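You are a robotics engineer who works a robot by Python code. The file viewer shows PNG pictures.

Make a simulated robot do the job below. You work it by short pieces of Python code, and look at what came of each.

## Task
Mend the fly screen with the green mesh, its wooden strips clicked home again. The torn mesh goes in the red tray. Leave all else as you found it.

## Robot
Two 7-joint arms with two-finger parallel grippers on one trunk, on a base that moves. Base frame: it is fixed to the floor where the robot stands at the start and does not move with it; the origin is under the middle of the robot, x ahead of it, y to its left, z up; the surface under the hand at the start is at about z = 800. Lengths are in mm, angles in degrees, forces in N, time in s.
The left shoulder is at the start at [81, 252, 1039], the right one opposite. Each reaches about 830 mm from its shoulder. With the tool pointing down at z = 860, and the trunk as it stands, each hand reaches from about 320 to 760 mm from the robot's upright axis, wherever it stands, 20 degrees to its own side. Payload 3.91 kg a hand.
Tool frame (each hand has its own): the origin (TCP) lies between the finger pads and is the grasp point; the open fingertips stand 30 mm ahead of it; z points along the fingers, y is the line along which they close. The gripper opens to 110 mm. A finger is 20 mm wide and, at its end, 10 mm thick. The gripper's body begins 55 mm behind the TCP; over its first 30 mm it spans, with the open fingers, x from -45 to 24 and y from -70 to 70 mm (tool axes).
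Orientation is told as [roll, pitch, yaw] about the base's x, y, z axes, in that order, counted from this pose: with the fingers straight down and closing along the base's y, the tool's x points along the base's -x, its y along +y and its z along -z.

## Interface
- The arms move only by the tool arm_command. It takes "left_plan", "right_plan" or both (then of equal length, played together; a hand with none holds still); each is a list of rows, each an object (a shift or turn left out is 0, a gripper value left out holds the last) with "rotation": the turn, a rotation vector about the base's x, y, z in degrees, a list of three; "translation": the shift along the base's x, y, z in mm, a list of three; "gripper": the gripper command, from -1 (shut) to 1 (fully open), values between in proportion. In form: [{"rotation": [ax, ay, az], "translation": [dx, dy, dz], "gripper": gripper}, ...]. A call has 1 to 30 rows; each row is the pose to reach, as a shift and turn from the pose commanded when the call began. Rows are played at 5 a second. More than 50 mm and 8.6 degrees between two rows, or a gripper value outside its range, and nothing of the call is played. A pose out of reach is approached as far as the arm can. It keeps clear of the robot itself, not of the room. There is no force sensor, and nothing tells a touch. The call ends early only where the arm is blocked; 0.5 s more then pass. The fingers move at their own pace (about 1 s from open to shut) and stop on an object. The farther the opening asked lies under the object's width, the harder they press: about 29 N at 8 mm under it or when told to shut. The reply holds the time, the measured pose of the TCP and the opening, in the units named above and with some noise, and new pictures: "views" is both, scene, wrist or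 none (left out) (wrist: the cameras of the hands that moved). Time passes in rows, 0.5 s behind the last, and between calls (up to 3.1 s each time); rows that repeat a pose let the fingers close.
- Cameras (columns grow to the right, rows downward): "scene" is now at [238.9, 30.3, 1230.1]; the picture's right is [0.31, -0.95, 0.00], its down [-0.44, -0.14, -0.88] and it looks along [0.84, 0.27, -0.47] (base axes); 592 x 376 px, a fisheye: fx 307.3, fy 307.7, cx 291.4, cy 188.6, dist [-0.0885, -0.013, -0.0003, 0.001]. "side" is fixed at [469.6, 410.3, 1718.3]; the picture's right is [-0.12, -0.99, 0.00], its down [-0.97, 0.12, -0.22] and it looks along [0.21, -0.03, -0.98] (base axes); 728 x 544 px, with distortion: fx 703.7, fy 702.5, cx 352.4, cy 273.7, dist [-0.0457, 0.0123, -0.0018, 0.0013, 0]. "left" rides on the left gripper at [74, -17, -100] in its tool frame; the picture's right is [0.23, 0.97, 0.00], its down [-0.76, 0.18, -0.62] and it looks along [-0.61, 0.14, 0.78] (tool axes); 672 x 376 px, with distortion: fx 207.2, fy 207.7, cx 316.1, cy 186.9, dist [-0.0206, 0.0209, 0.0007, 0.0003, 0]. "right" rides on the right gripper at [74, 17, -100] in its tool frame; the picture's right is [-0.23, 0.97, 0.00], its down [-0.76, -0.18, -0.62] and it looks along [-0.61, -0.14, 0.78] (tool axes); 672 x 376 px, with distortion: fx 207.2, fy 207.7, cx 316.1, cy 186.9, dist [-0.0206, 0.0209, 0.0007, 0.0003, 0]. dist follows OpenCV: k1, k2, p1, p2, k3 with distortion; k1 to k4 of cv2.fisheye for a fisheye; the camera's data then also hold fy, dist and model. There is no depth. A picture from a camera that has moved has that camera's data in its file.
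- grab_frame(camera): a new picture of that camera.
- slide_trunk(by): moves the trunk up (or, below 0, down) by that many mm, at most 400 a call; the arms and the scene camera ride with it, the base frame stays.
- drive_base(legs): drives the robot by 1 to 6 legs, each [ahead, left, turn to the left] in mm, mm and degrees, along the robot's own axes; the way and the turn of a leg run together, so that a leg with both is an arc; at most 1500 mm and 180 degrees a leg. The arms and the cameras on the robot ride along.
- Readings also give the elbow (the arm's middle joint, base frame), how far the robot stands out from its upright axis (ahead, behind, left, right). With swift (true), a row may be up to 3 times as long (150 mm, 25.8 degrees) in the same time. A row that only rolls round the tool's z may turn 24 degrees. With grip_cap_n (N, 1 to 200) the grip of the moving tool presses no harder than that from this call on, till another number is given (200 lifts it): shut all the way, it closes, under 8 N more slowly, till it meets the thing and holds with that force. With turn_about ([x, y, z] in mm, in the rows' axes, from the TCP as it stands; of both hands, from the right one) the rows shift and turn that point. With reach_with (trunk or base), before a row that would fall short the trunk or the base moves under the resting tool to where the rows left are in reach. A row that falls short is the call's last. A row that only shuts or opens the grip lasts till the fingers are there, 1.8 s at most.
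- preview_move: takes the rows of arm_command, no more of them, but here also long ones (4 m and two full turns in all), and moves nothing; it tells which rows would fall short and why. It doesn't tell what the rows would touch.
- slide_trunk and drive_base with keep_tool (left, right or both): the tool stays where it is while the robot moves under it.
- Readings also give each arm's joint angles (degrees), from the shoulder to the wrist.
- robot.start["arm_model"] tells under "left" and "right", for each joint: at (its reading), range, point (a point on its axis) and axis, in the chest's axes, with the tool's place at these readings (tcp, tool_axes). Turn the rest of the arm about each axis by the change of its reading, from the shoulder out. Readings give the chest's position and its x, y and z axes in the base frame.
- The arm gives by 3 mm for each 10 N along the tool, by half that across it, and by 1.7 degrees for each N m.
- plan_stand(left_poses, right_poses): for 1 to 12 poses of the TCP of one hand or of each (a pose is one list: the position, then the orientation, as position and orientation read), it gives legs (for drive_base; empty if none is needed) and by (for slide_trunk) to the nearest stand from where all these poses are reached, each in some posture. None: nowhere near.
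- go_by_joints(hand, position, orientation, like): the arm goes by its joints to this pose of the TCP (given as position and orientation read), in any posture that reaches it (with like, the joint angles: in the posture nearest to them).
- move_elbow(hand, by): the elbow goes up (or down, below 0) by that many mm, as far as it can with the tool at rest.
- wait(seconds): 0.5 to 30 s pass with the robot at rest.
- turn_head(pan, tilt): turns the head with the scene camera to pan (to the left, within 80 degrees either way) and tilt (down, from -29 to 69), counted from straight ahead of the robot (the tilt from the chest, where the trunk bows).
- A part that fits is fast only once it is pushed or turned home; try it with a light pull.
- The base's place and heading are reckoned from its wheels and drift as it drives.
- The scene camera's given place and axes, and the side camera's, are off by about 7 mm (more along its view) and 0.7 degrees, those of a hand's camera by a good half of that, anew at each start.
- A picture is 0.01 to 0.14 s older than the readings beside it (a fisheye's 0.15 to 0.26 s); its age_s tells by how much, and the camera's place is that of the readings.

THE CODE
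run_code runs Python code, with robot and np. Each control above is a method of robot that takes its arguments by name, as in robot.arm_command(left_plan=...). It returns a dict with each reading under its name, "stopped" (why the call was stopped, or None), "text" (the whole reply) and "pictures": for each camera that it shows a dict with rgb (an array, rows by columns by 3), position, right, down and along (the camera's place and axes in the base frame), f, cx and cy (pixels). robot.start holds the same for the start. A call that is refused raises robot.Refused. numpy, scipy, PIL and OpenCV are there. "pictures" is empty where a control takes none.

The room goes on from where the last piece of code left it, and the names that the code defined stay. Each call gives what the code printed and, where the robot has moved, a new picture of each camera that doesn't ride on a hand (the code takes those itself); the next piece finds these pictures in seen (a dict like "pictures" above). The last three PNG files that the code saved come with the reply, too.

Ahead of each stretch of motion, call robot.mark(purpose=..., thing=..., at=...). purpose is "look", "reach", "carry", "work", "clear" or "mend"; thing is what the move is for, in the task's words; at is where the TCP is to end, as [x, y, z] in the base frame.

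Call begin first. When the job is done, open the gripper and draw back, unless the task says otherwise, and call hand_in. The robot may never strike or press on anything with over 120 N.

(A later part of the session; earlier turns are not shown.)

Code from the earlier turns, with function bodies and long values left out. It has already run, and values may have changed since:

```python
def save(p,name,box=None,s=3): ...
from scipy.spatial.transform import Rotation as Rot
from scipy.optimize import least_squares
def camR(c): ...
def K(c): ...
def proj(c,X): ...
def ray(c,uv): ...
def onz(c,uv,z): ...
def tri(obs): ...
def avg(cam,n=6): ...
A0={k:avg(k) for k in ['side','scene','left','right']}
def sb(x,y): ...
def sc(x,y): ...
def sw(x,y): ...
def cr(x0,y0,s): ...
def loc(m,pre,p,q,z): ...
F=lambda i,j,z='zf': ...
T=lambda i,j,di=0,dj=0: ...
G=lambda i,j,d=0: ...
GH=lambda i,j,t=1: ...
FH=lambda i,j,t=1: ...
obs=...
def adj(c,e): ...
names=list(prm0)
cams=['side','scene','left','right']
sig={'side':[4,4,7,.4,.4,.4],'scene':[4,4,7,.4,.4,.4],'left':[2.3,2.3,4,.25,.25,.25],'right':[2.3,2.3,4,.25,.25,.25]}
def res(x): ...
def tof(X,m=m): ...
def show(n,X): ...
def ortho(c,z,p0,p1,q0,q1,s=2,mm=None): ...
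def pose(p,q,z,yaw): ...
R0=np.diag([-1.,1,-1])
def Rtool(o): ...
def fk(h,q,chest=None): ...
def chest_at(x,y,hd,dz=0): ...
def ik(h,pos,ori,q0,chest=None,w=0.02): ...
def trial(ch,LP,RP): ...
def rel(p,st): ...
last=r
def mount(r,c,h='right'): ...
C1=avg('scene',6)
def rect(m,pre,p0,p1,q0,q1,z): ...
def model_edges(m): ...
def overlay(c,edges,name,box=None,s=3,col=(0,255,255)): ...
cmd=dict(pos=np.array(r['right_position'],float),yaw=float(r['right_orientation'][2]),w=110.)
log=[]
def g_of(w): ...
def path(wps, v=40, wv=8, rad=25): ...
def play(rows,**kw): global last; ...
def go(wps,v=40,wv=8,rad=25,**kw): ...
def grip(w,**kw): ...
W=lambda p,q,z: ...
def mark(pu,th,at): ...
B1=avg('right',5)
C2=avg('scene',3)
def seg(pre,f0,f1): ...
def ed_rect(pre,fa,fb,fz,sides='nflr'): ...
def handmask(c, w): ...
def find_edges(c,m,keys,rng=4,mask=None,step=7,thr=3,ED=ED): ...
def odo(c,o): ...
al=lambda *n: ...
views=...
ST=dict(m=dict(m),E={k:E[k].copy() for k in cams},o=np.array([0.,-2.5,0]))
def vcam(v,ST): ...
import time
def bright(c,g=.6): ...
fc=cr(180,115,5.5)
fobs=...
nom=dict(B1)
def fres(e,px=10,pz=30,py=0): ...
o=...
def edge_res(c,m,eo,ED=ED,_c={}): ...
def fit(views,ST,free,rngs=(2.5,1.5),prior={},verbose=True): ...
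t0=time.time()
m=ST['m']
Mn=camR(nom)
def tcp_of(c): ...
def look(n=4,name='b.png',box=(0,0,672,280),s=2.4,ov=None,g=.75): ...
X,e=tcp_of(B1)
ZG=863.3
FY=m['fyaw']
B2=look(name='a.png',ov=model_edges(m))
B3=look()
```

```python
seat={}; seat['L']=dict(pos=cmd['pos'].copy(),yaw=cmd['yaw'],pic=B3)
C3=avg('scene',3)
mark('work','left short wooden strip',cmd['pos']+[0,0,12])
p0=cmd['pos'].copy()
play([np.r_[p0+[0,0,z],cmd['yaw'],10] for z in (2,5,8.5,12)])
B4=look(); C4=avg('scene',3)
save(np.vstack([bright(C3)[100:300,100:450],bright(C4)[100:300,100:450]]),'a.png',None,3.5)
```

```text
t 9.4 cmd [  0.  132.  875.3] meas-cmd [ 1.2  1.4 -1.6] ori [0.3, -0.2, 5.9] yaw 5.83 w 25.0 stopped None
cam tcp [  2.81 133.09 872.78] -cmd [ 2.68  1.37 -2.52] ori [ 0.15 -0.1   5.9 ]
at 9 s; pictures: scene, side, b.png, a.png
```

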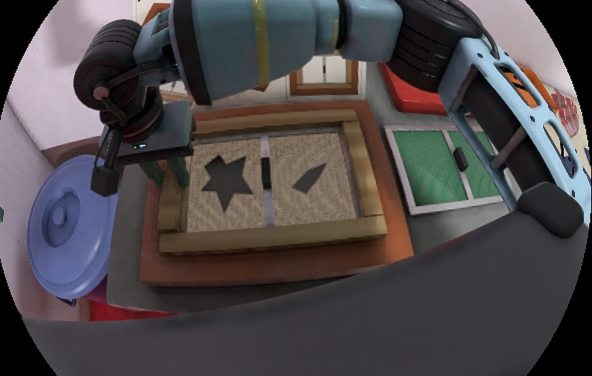

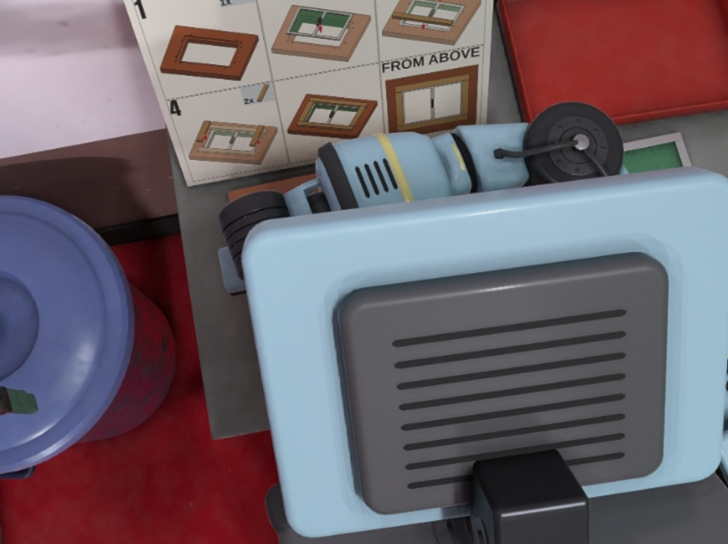

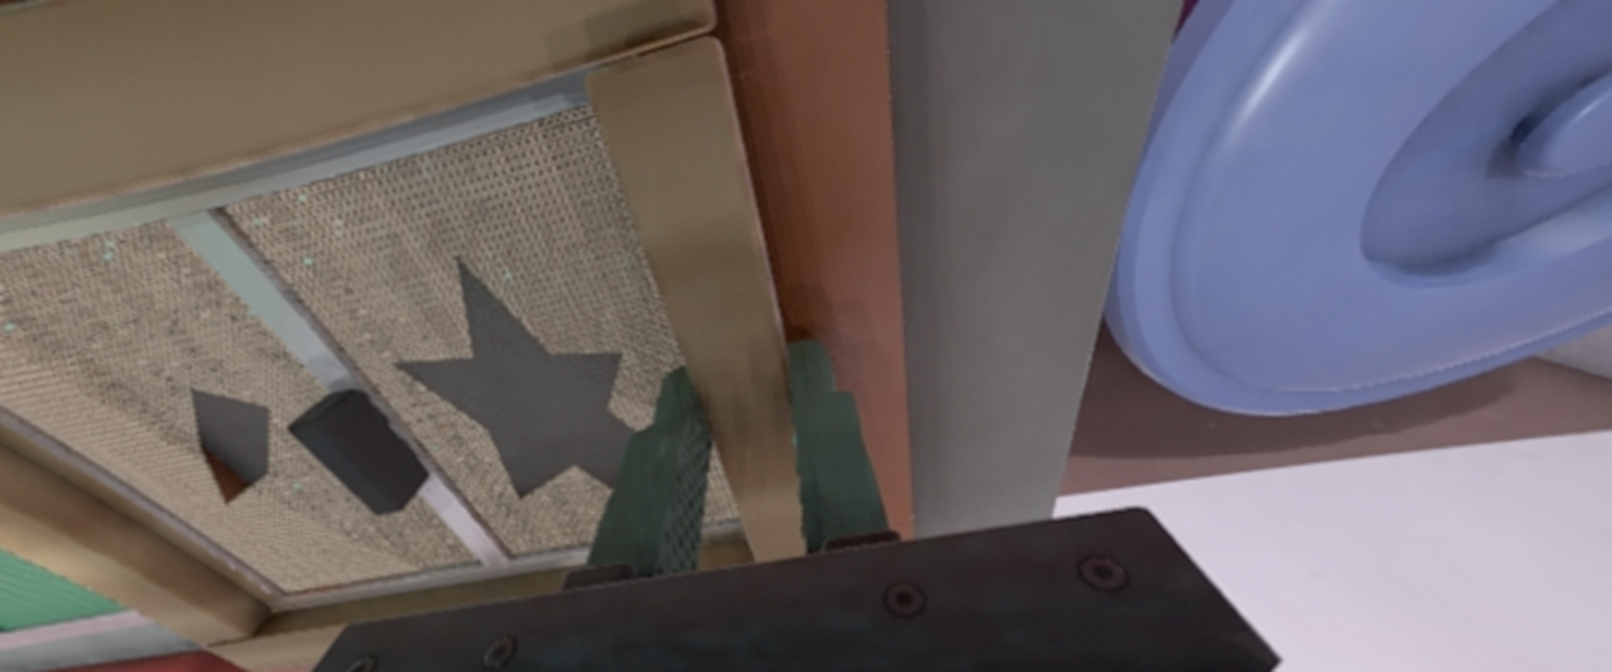

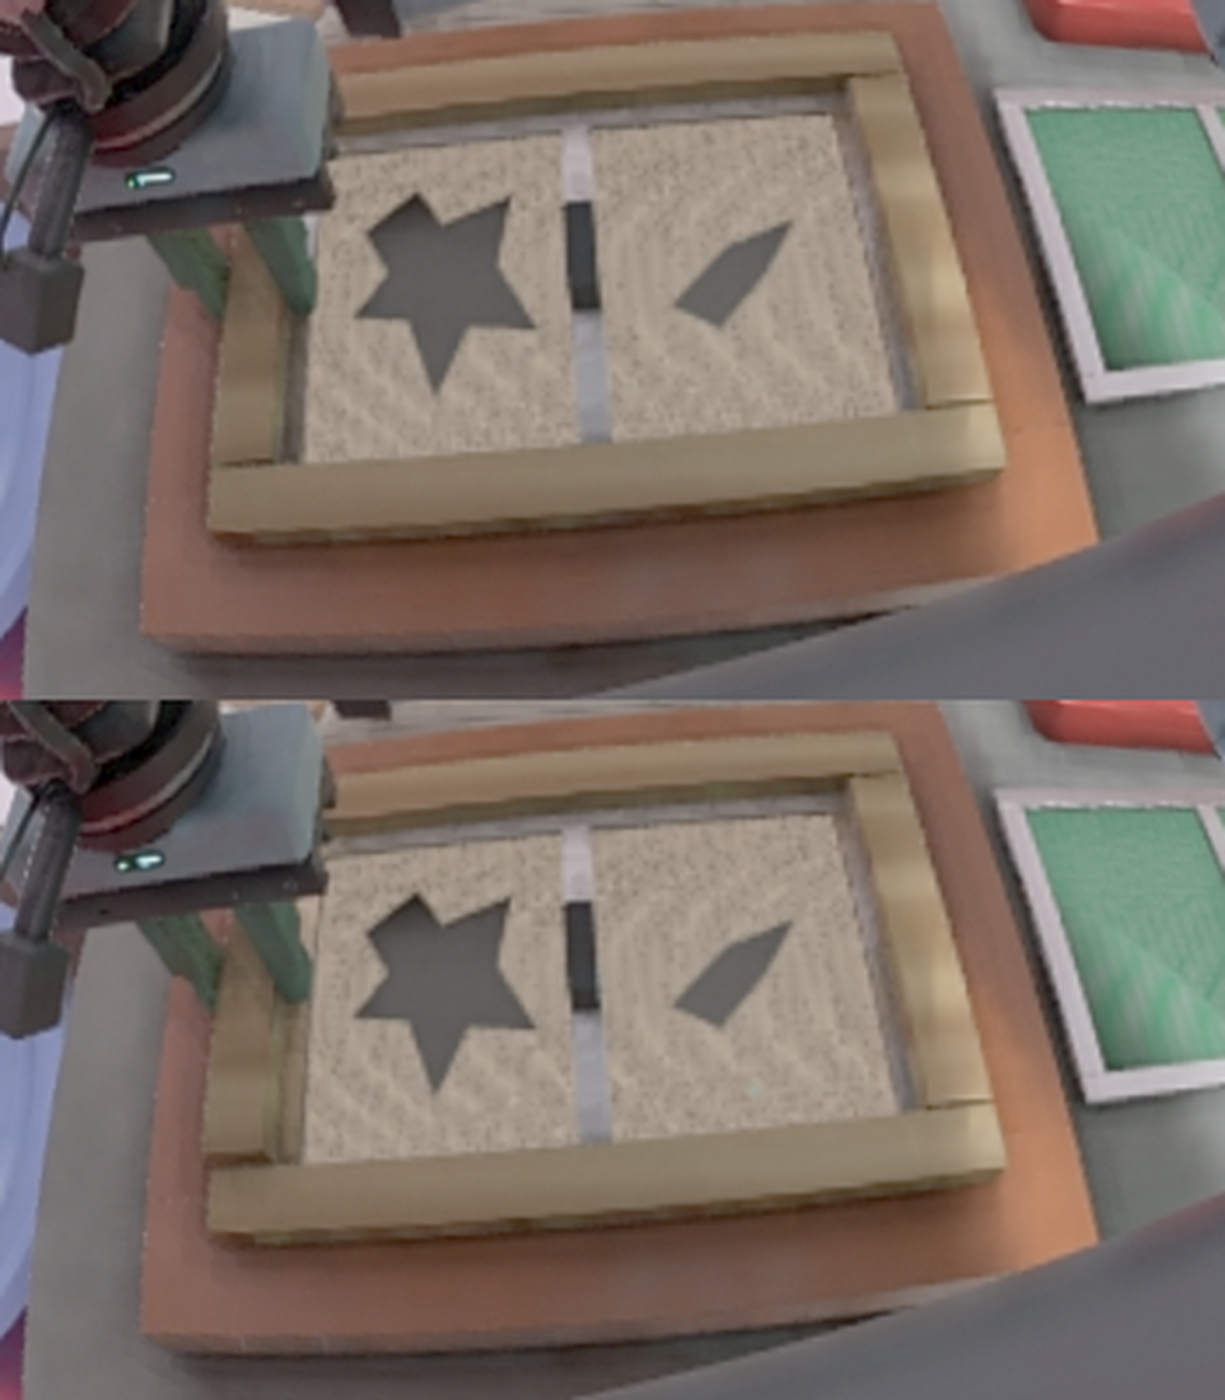

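```python
mark('carry','left short wooden strip',W(0,161,ZG))
go([(W(0,132,888),FY,10),(W(0,161,884),FY,10)],v=20,rad=10)
B5=look(); C5=avg('scene',4)
save(bright(C5)[120:290,120:300],'a.png',None,7)
```

```text
t 10.6 cmd [  0. 161. 884.] meas-cmd [ 1.   1.8 -0.8] ori [0.2, -0.2, 5.9] yaw 5.83 w 25.0 stopped None
cam tcp [  3.36 162.84 882.8 ] -cmd [ 3.15  2.17 -1.2 ] ori [ 0.12 -0.11  5.89]
at 11 s; pictures: scene, side, b.png, a.png
```

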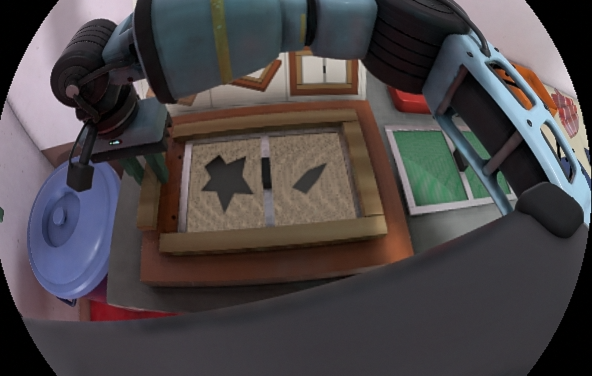

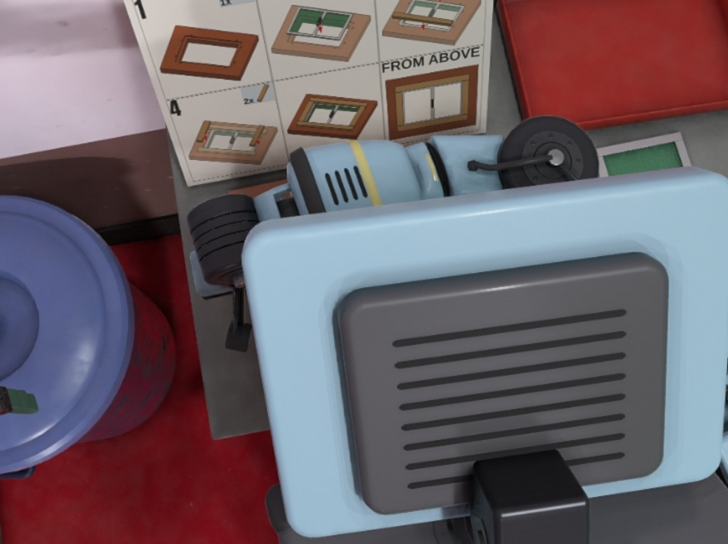

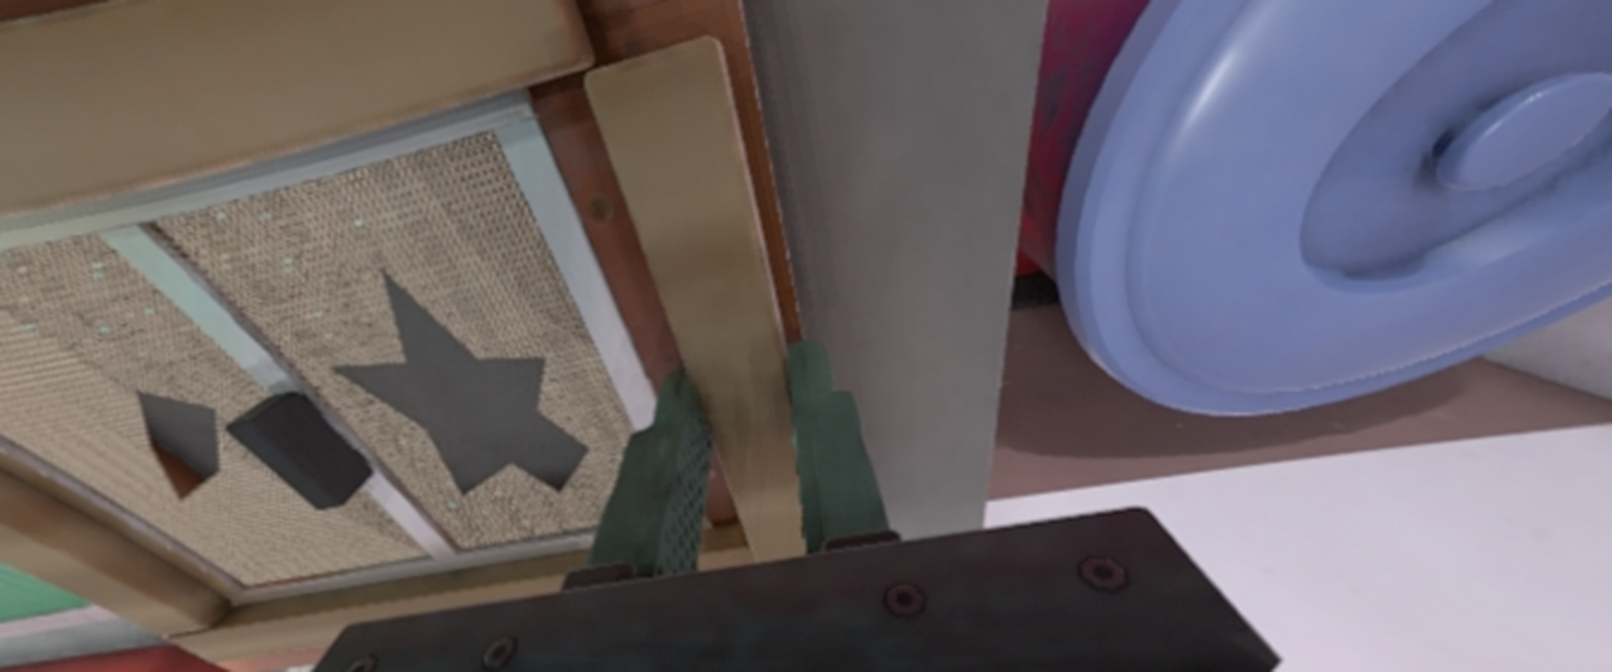

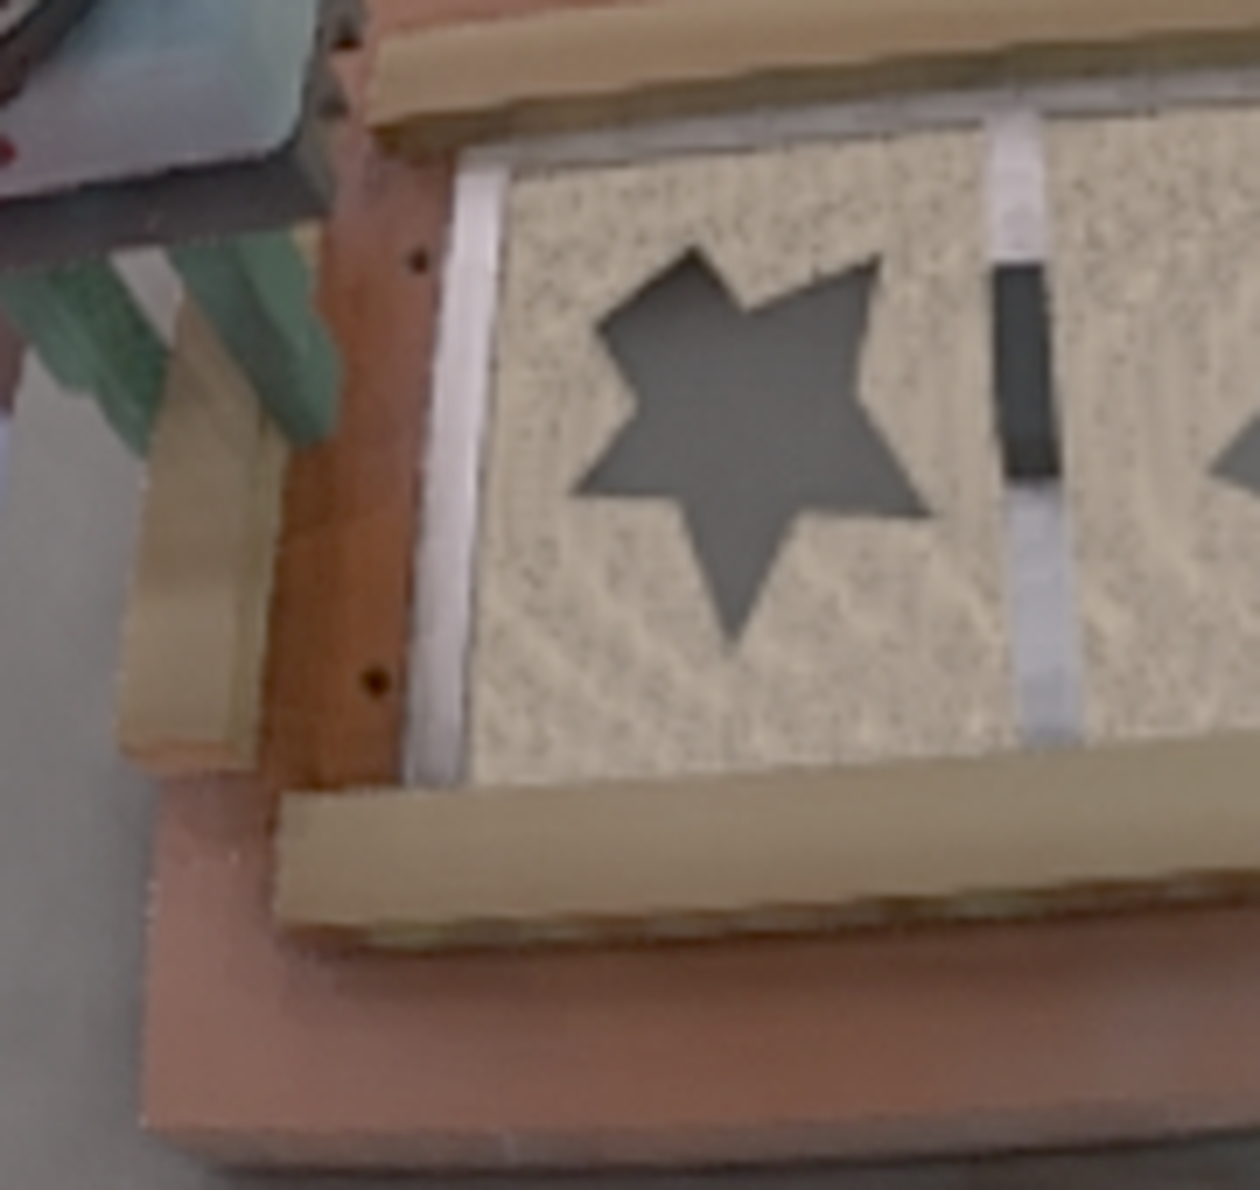

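```python
def camat(c,X,e):
    Rt=Rtool(e); d=dict(c); d['position']=X+Rt@np.array([74,17,-100.]); d['right'],d['down'],d['along']=Mn@Rt.T
    return adj(d,ST['E']['right'])
def locate(c,keys,mm=None,mask=None,rngs=(5,3,2),ED=ED,x0=None,quiet=False):
    mm=mm or m; mask=handmask(c,c['w']) if mask is None else mask
    x=np.r_[c['X'],c['ori']] if x0 is None else x0; xp=np.r_[c['X'],c['ori']]
    cb=dict(c); cb['rgb']=bright(c,.75)
    for rng in rngs:
        eo=find_edges(camat(cb,x[:3],x[3:]),mm,keys,rng,mask,ED=ED)
        def f(x):
            e=edge_res(camat(c,x[:3],x[3:]),mm,eo,ED); return np.r_[np.sign(e)*np.sqrt(np.log1p((e/.5)**2))*.5,(x-xp)/[2,2,2,.15,.15,.15]]
        o=least_squares(f,x); x=o.x
    e=edge_res(camat(c,x[:3],x[3:]),mm,eo,ED); ks=np.array([a[0] for a in eo])
    if not quiet: print('true',tof(x[:3],mm)[0].round(2),'ori',x[3:].round(2),'sd',np.sqrt(np.diag(np.linalg.inv(o.jac.T@o.jac)))[:3].round(2),'| read',tof(c['X'],mm)[0].round(2),' '.join(f'{k}:{np.median(e[ks==k]):.1f}' for k in keys if (ks==k).sum()>2))
    c['fit']=x; return x
B1['X'],B1['ori']=tcp_of(B1); B1['w']=48
for c in (B1,B2,B3,B4): locate(c,['Fl','Sin','Sif','Sof','Sir','Sor','Gif','Son'])
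locate(B5,['Fl','Sin','Sif','Sof','Sir','Sor','Gif'])
overlay(camat(B5,B5['fit'][:3],B5['fit'][3:]),model_edges(m),'b.png',(0,0,450,280),3.5)
```

```text
true [ -1.16 129.21 914.85] ori [-0.13 -0.13  5.98] sd [0.23 0.27 0.37] | read [ -1.39 128.91 915.09] Fl:0.0 Sin:-0.4 Sif:0.1 Sof:0.0 Sir:-0.2 Sor:0.1 Gif:0.1 Son:0.1
true [ -0.07 132.42 861.99] ori [ 0.05 -0.17  6.02] sd [0.15 0.24 0.56] | read [  1.49 133.19 862.25] Fl:-0.0 Sin:-0.0 Sif:0.4 Sir:-0.2 Sor:0.2 Gif:0.3
true [ -0.34 132.54 862.1 ] ori [ 0.15 -0.12  6.01] sd [0.15 0.24 0.57] | read [  1.11 133.38 862.36] Fl:-0.0 Sin:-0.0 Sif:0.4 Sir:-0.1 Sor:-0.0 Gif:0.4
true [  2.14 132.55 874.03] ori [ 0.12 -0.09  5.93] sd [0.16 0.24 0.55] | read [  2.81 133.09 872.78] Fl:-0.0 Sin:-0.0 Sif:-0.3 Sir:-0.1 Sor:0.3 Gif:-0.1
true [  2.82 162.68 882.57] ori [ 0.09 -0.09  5.86] sd [0.22 0.19 0.67] | read [  3.36 162.84 882.8 ] Fl:-0.0 Sin:0.0 Sif:-0.5 Sof:0.0 Sir:-0.1 Sor:0.6 Gif:-0.1
at 11 s; pictures: b.png
```

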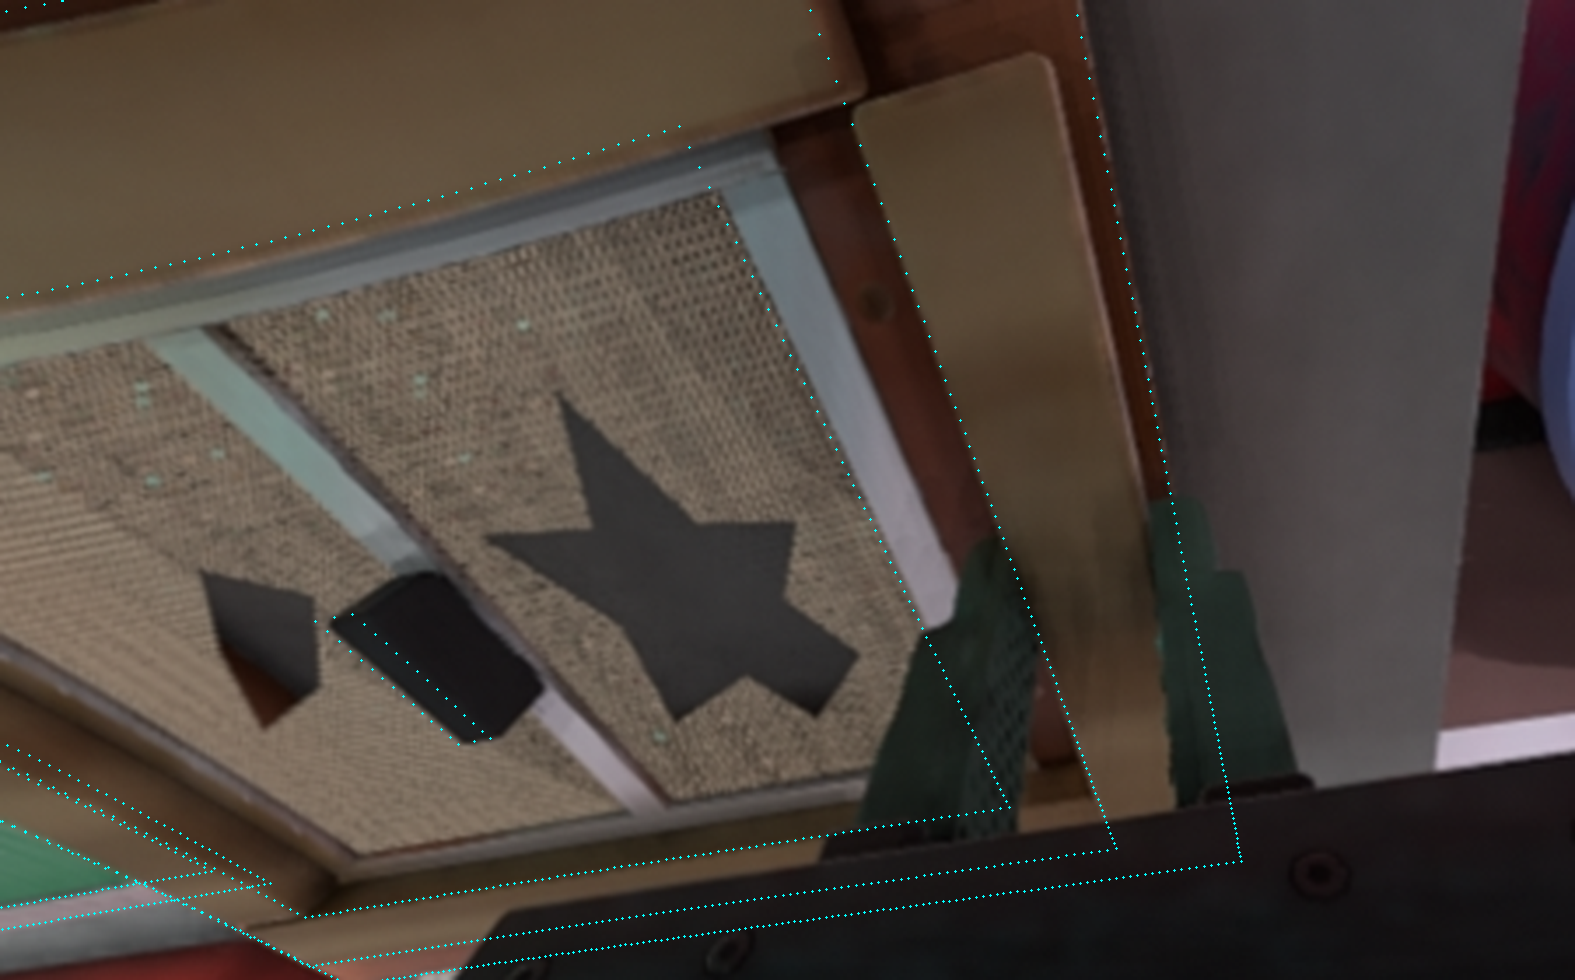

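```python
park={}
go([(W(0,160,ZG),FY,10)],v=12)
park['L']=dict(pos=cmd['pos'].copy(),yaw=cmd['yaw'],pic=look(name='a.png'))
locate(park['L']['pic'],['Fl','Sin','Sif','Sof','Sir','Sor','Gif'])
mark('clear','left short wooden strip',W(0,160,900))
grip(44)
park['L']['open']=look(name='a.png')
mark('reach','right short wooden strip',W(0,-132,ZG))
go([(W(0,160,903),FY,44),(W(0,-132,903),FY,46),(W(0,-132,ZG),FY,46)],v=45,rad=22)
B6=look(ov=model_edges(m))
locate(B6,['Fr','Sin','Sif','Sof','Sil','Sir','Sor','Gif','Gil','Gir','Gin'])
```

```text
t 11.6 cmd [  0.  160.  863.3] meas-cmd [0.8 1.4 8.8] ori [0.5, -0.3, 5.9] yaw 5.83 w 25.0 stopped None
cam tcp [  1.34 160.95 873.02] -cmd [1.24 1.09 9.72] ori [ 0.46 -0.19  5.9 ]
true [  0.59 160.6  872.68] ori [ 0.45 -0.19  6.01] sd [0.2 0.2 0.7] | read [  1.34 160.95 873.02] Fl:-0.0 Sin:-0.0 Sif:0.2 Sof:0.6 Sir:-0.5 Sor:0.0 Gif:0.4
t 12.4 cmd [  0.  160.  863.3] meas-cmd [ 2.  -0.8 -1.9] ori [-0.2, 0.0, 5.9] yaw 5.83 w 44.1 stopped None
cam tcp [  2.11 161.29 862.84] -cmd [ 1.97  1.49 -0.46] ori [-0.11  0.07  5.85]
t 15.3 cmd [  -0.  -132.   863.3] meas-cmd [ 3.2 -1.8  0. ] ori [0.1, -0.2, 5.9] yaw 5.83 w 45.9 stopped None
cam tcp [   2.63 -131.78  863.65] -cmd [2.59 0.48 0.35] ori [ 0.16 -0.23  5.99]
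true [   3.53 -133.34  864.1 ] ori [ 0.15 -0.23  6.  ] sd [0.29 0.12 0.23] | read [   2.63 -131.78  863.65] Fr:-0.1 Sif:0.3 Sof:-0.2 Sir:0.2 Sor:-0.1 Gif:0.1 Gil:-0.1 Gir:0.1 Gin:-0.0
at 15 s; pictures: scene, side, a.png, b.png
```

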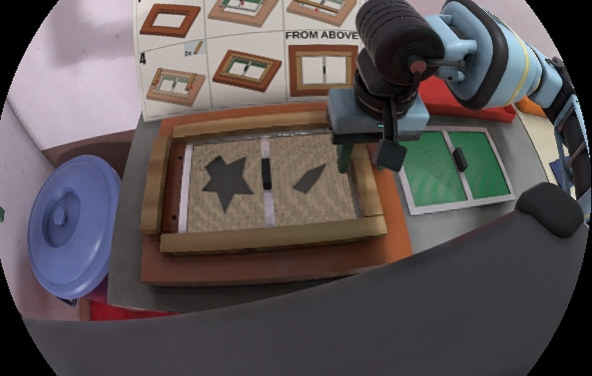

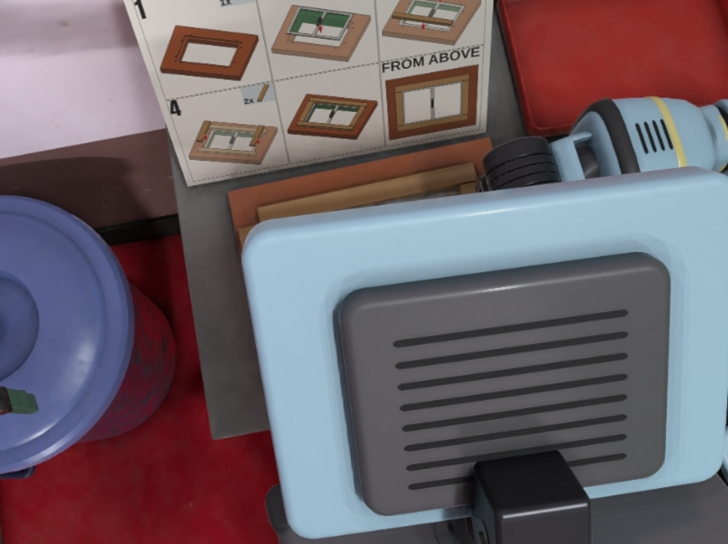

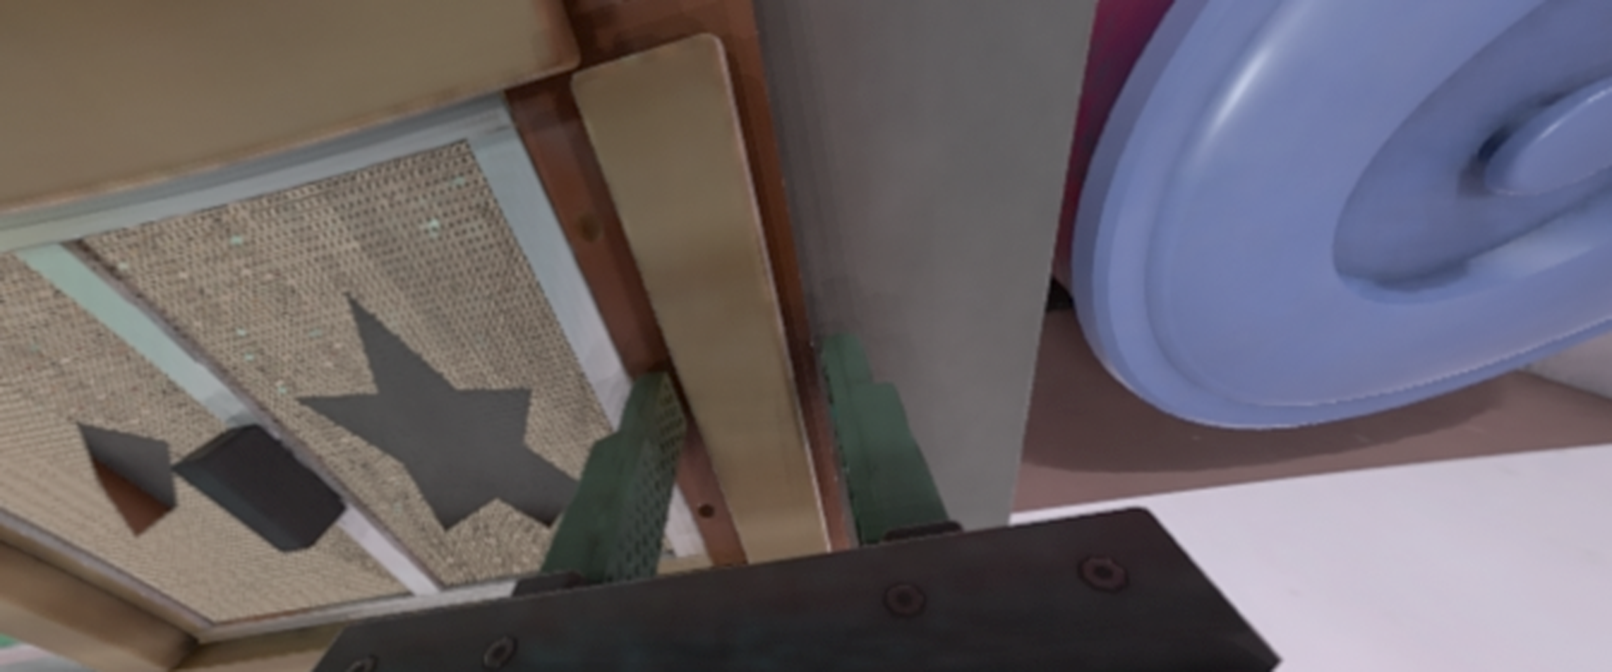

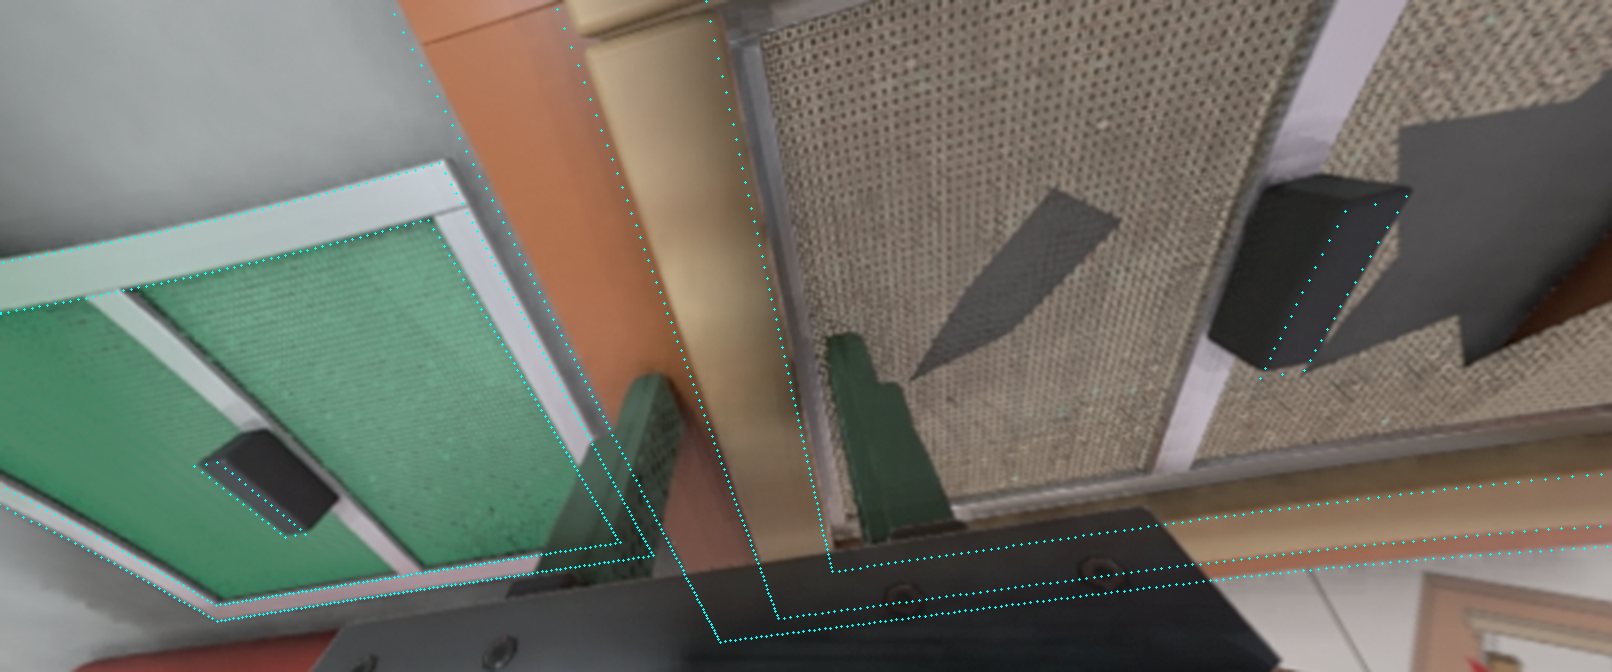

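```python
C6=avg('scene',8); L6=avg('left',6)
save(bright(C6)[120:290,120:260],'a.png',None,8)
save(bright(L6),'b.png',None,2.4)
save(bright(B6),'c.png',None,2.4)
```

```text
at 15 s; pictures: a.png, b.png, c.png
```

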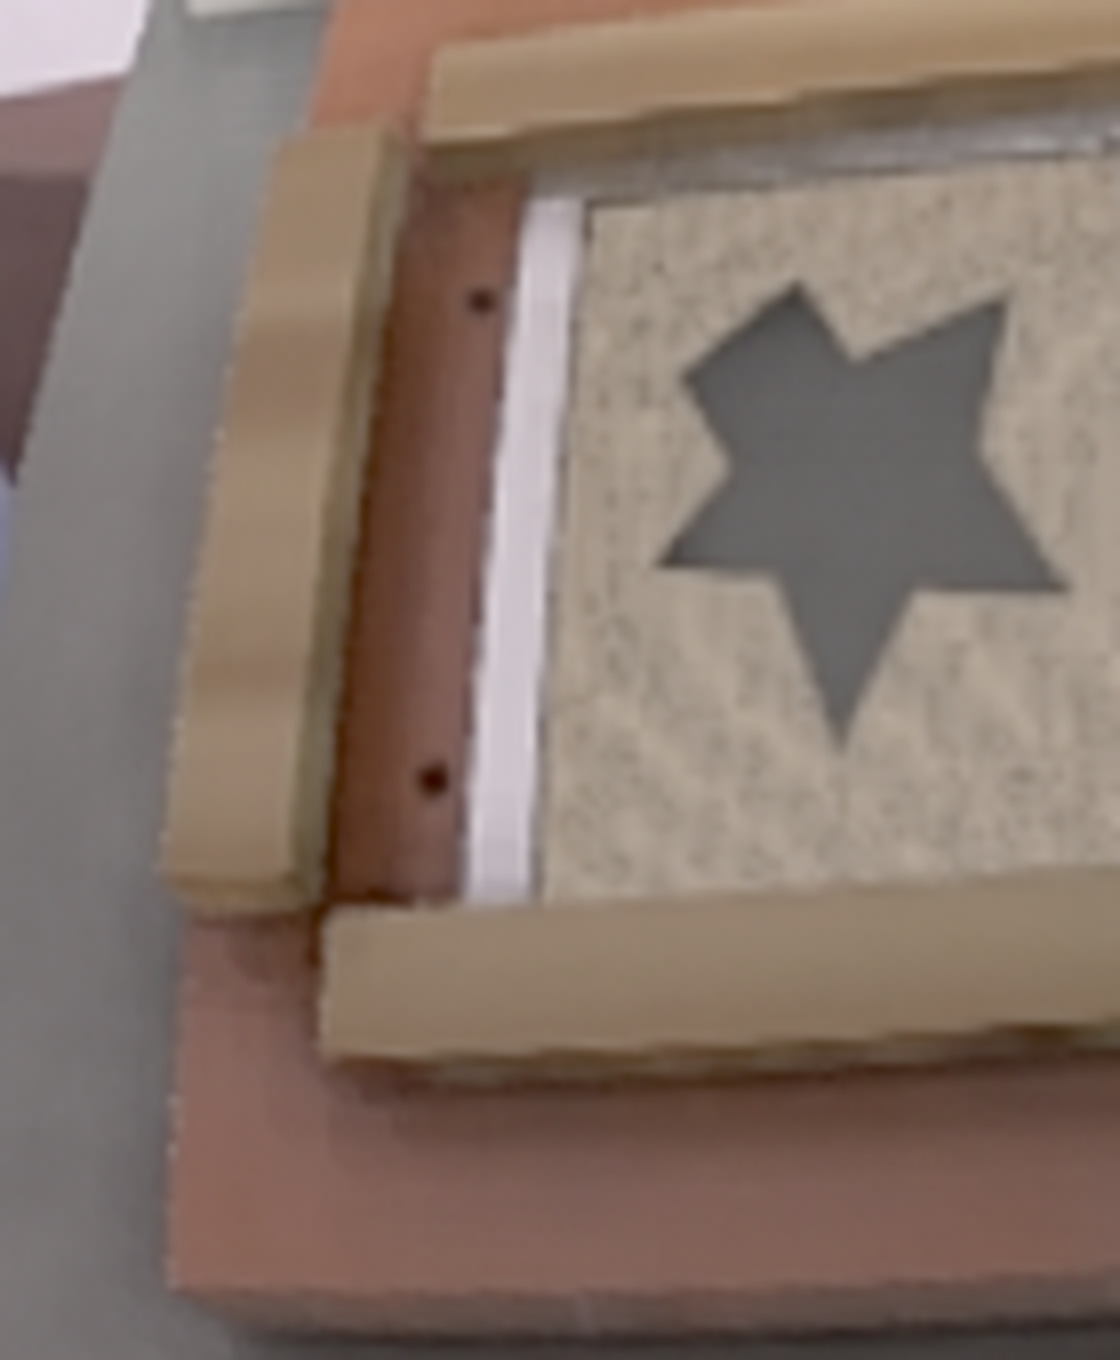

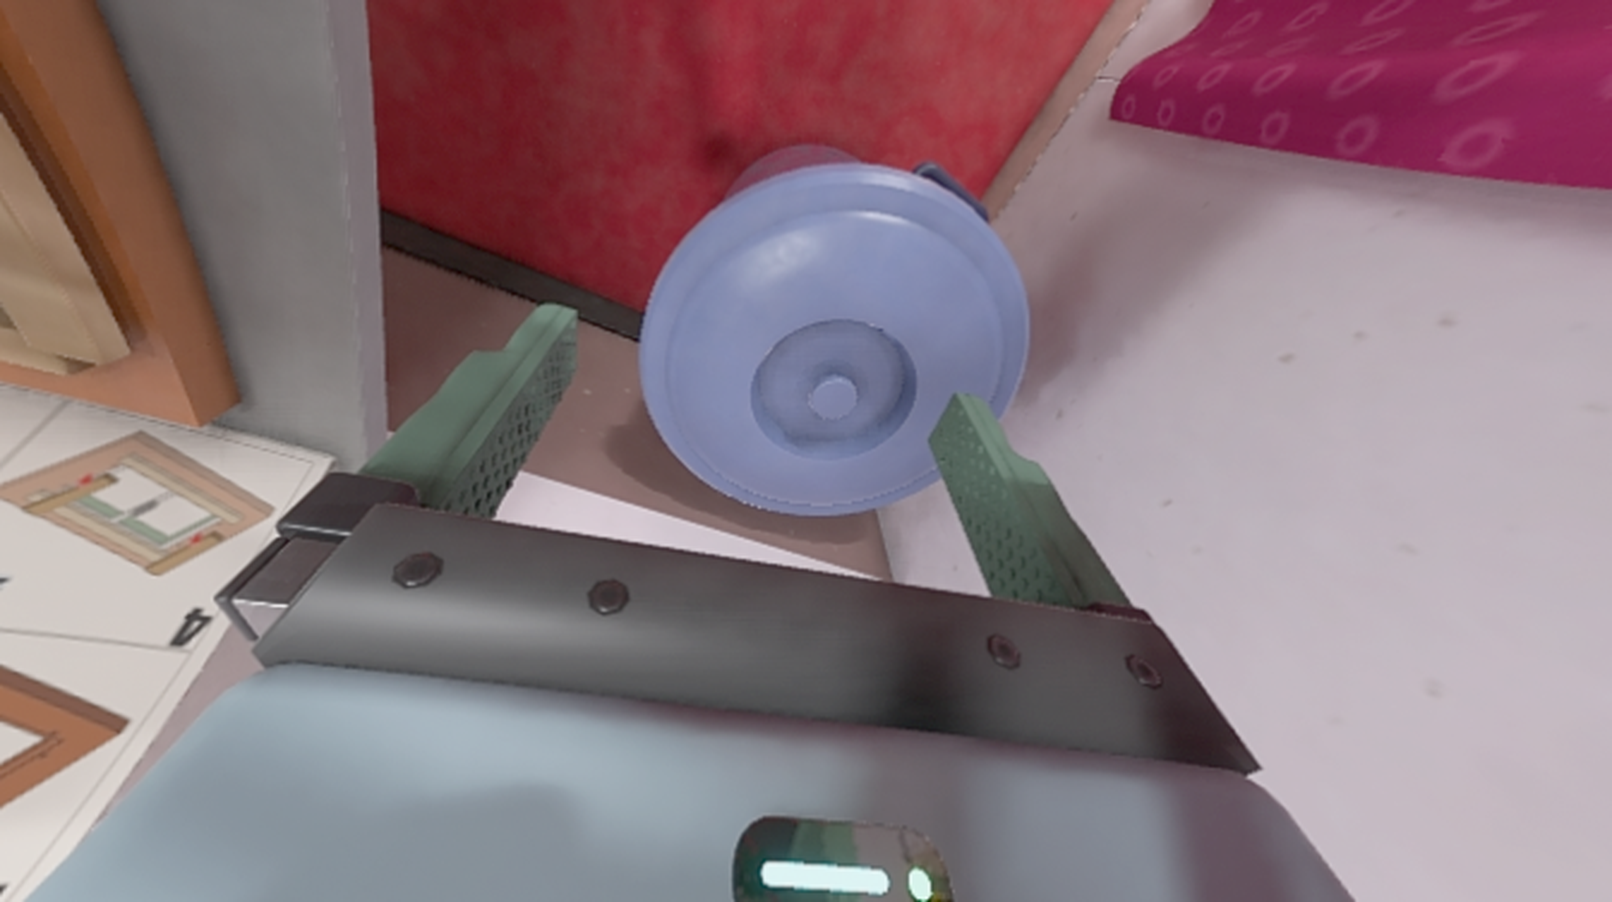

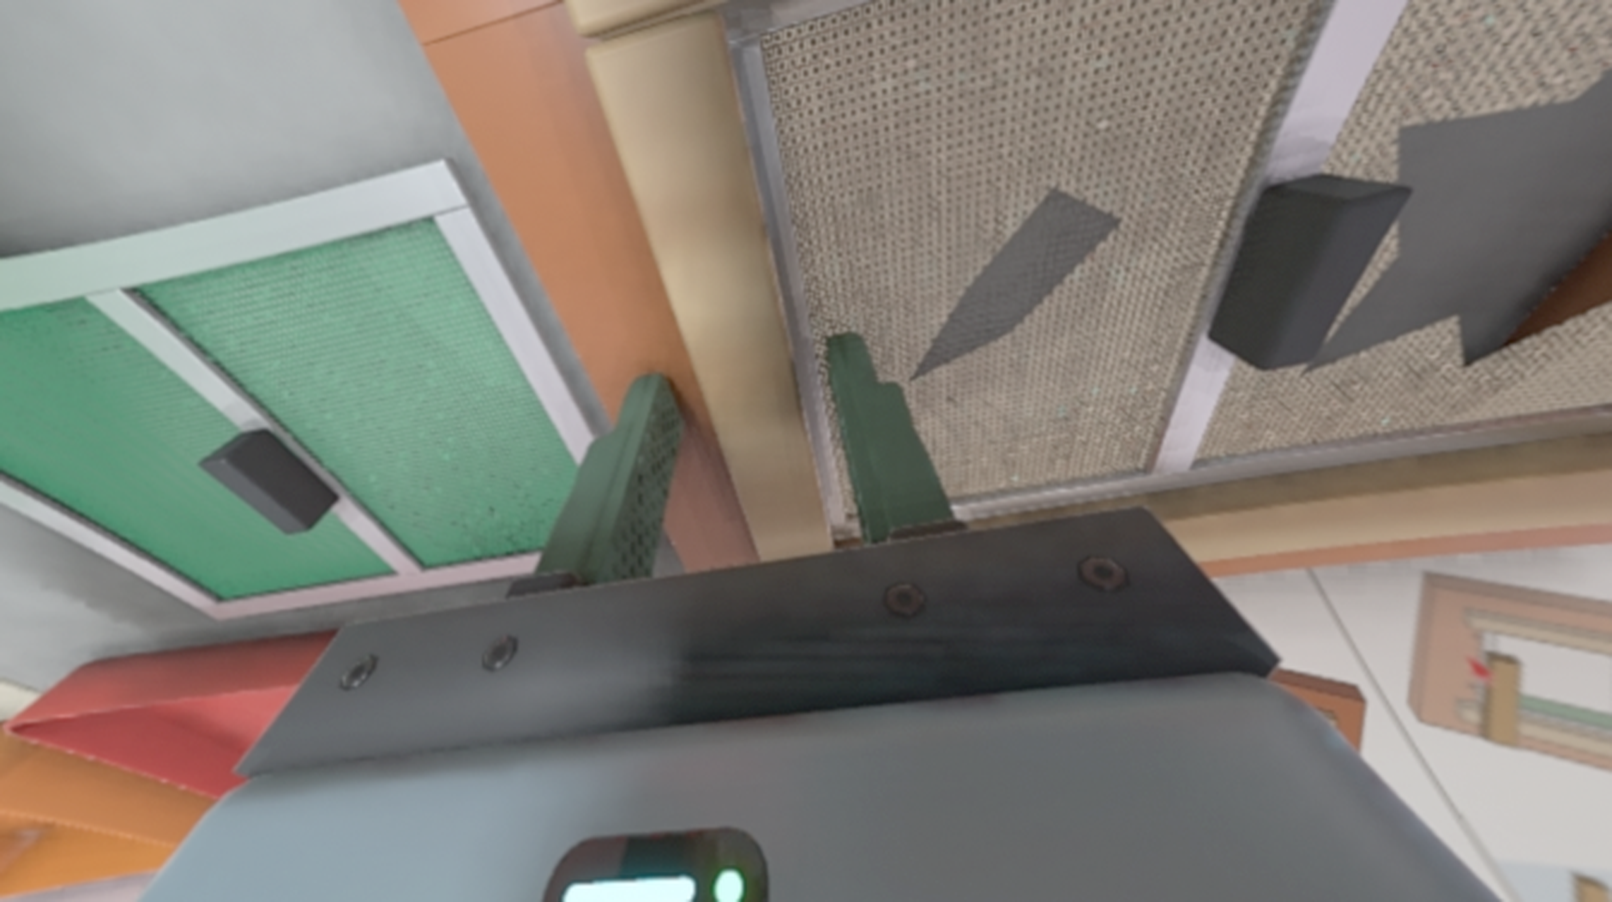

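```python
for c_,r_ in log:
    q=r_['right_joint angles']; X,Rq,_=fk('right',q,(np.array(r_['chest position']),np.array(r_['chest axes']).T))
    print(r_['clock'],r_['robot x, y, heading'],r_['chest position'],r_['chest axes'][0],'meas-cmd',(np.array(r_['right_position'])-c_['pos']).round(1),'fk-cmd',(X-c_['pos']).round(1),q)
def scene_fit(c,keys=('Fn','Ff','Fl','Fr'),ref=None):
    cc=adj(c,ST['E']['scene']+views[3]['e']); mm=dict(m)
    for rng in (3,1.5):
        eo=find_edges(cc,mm,list(keys),rng)
        def f(x):
            e=edge_res(cc,{**m,'fx':m['fx']+x[0],'fy':m['fy']+x[1],'fyaw':m['fyaw']+x[2]},eo); return np.sign(e)*np.sqrt(np.log1p((e/.4)**2))
        x=least_squares(f,np.zeros(3)).x; mm={**m,'fx':m['fx']+x[0],'fy':m['fy']+x[1],'fyaw':m['fyaw']+x[2]}
    g=[]
    eo=find_edges(cc,m,['Gin','Gif','Gil','Gir'],2)
    if len(eo)>15: g=least_squares(lambda x:edge_res(cc,{**m,'gx':m['gx']+x[0],'gy':m['gy']+x[1],'gyaw':m['gyaw']+x[2]},eo),np.zeros(3),loss='cauchy',f_scale=.4).x
    print('frame shift',x.round(2),'green',np.round(g,2),c['position']); return x
for c in (C1,C2,C3,C4,C5,C6): scene_fit(c)
cc=adj(C6,ST['E']['scene']+views[3]['e']); s8=cr(120,120,8)
print('holes',tof(onz(cc,[s8(481,300),s8(433,779)],m['zf'])))
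po=park['L']['open']; locate(po,['Fl','Sin','Sif','Sof','Sir','Sor','Gif']); co=camat(po,po['fit'][:3],po['fit'][3:]); s24=cr(0,0,2.4)
print('holes',tof(onz(co,[s24(591,229),s24(706,511)],m['zf'])))
for a,b in [((573,76),(290,880)),((720,35),(160,880))]:
    X,e=tri([(co,s24(*a)),(cc,s8(*b))]); print(tof(X),e)
```

```text
6.2 [246.3, 271.7, 14.6] [308.9, 286.6, 1051.0] [0.8057, 0.213, -0.5527] meas-cmd [-0.8 -1.   2.6] fk-cmd [-0.3 -2.1  2.2] [130.1, -1.2, -86.2, 87.3, -83.8, 94.1, -82.1]
7.6 [246.3, 271.7, 14.6] [308.9, 286.4, 1051.1] [0.8058, 0.2131, -0.5526] meas-cmd [-0.  -0.1 -2.1] fk-cmd [ 1.1 -0.1 -0.8] [125.5, -1.4, -90.0, 87.6, -88.3, 89.9, -82.1]
8.3 [246.3, 271.7, 14.6] [308.8, 286.3, 1051.1] [0.8058, 0.2131, -0.5525] meas-cmd [-0.3  0.  -2. ] fk-cmd [ 0.6  0.  -1.4] [125.4, -1.4, -90.0, 87.6, -88.3, 89.8, -82.1]
9.4 [246.3, 271.7, 14.6] [308.9, 286.4, 1051.1] [0.8057, 0.2131, -0.5526] meas-cmd [ 1.2  1.4 -1.6] fk-cmd [ 1.6  0.5 -1. ] [126.5, -1.5, -89.1, 87.3, -87.4, 90.8, -82.2]
10.6 [246.3, 271.7, 14.6] [308.9, 286.4, 1051.0] [0.8057, 0.2131, -0.5526] meas-cmd [ 1.   1.8 -0.8] fk-cmd [ 1.9  1.2 -1.7] [127.2, -6.9, -88.5, 79.9, -86.9, 91.6, -84.2]
11.6 [246.3, 271.7, 14.6] [307.3, 285.9, 1050.6] [0.8064, 0.2135, -0.5515] meas-cmd [0.8 1.4 8.8] fk-cmd [1.2 0.5 8. ] [126.1, -6.4, -89.2, 80.6, -87.9, 90.5, -84.0]
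12.4 [246.3, 271.7, 14.6] [307.1, 287.4, 1051.3] [0.8058, 0.2132, -0.5525] meas-cmd [ 2.  -0.8 -1.9] fk-cmd [-0.1  0.9 -1. ] [125.3, -6.5, -89.9, 80.5, -88.2, 90.2, -84.0]
15.3 [246.3, 271.7, 14.6] [307.5, 286.4, 1053.0] [0.8067, 0.2134, -0.551] meas-cmd [ 3.2 -1.8  0. ] fk-cmd [ 2.5 -1.3  0. ] [124.0, 45.7, -88.4, 127.3, -88.7, 91.2, -89.4]
frame shift [-0.04 -0.11 -0.06] green [-0.06 -0.07 -0.01] [ 457.9  308.5 1181.4]
frame shift [0.88 0.7  0.04] green [1.78 0.62 0.15] [ 457.5  308.6 1182.6]
frame shift [0.84 0.35 0.02] green [1.53 0.32 0.01] [ 457.3  308.3 1182.6]
frame shift [0.92 0.43 0.02] green [1.66 0.36 0.07] [ 457.5  308.4 1182.6]
frame shift [1.08 0.31 0.03] green [1.63 0.33 0.05] [ 457.6  308.4 1182.6]
frame shift [ 0.83  0.19 -0.04] green [1.7  0.13 0.03] [ 457.   308.2 1184.6]
holes [[ 51.36 131.92 831.39]
 [-48.79 131.82 831.39]]
true [  0.65 160.1  862.27] ori [-0.08  0.07  5.95] sd [0.18 0.15 0.69] | read [  2.11 161.29 862.84] Fl:0.0 Sin:-0.0 Sif:0.3 Sof:-0.4 Sir:-0.2 Sor:0.2 Gif:0.9
holes [[-49.58 132.06 831.39]
 [ 49.12 131.2  831.39]]
[[-76.45 147.94 854.14]] [array([-0.1,  1.2]), array([-0.1,  0.3])]
[[-75.76 173.39 854.77]] [array([-0.6,  1.9]), array([-0.3,  0.4])]
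at 15 s; pictures: none, as the robot has not moved
```

```python
def fv(dp,dq,dz): return W(dp,dq,dz)-W(0,0,0)
play([np.r_[cmd['pos']+fv(-1,1.3,-.5),FY,36]]); 
grip(10)
B7=look(name='a.png'); locate(B7,['Fr','Sif','Sof','Sir','Sor','Gif','Gil','Gir','Gin'])
seat['R']=dict(pos=cmd['pos'].copy(),yaw=cmd['yaw'],pic=B7)
mark('work','right short wooden strip',cmd['pos']+[0,0,26])
p0=cmd['pos'].copy()
play([np.r_[p0+[0,0,z],cmd['yaw'],10] for z in (2,5,8.5,13,19,26)])
B8=look(); locate(B8,['Fr','Sif','Sof','Gif','Gil','Gir','Gin'])
scene_fit(avg('scene',3))
```

```text
t 16.0 cmd [  -1.  -130.7  862.8] meas-cmd [ 2.5 -1.9  0. ] ori [0.1, -0.3, 5.9] yaw 5.83 w 36.1 stopped None
t 16.6 cmd [  -1.  -130.7  862.8] meas-cmd [ 2.3 -1.9  0. ] ori [0.0, -0.3, 5.9] yaw 5.83 w 25.1 stopped None
cam tcp [   1.98 -131.91  862.89] -cmd [ 3.09 -0.9   0.09] ori [-0.05 -0.14  5.99]
true [   2.43 -131.9   862.65] ori [ 0.03 -0.19  6.  ] sd [0.31 0.15 0.27] | read [   1.98 -131.91  862.89] Fr:-0.2 Sif:0.3 Sof:-0.1 Sir:0.4 Sor:-0.0 Gif:0.2 Gil:-0.2 Gir:0.0 Gin:-0.1
t 18.2 cmd [  -1.  -130.7  888.8] meas-cmd [ 1.4 -0.3 -1.3] ori [0.1, -0.3, 5.9] yaw 5.83 w 25.1 stopped None
cam tcp [   1.28 -130.48  887.82] -cmd [ 2.25  0.45 -0.98] ori [ 0.05 -0.18  5.96]
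true [   1.49 -130.85  887.9 ] ori [ 0.07 -0.14  5.97] sd [0.36 0.26 0.39] | read [   1.28 -130.48  887.82] Fr:0.0 Sif:0.1 Sof:-0.1 Gif:0.0 Gil:-0.1 Gir:-0.0 Gin:-0.1
frame shift [0.86 0.52 0.01] green [1.69 0.44 0.22] [ 457.   308.3 1184.6]
at 18 s; pictures: scene, side, a.png, b.png
```

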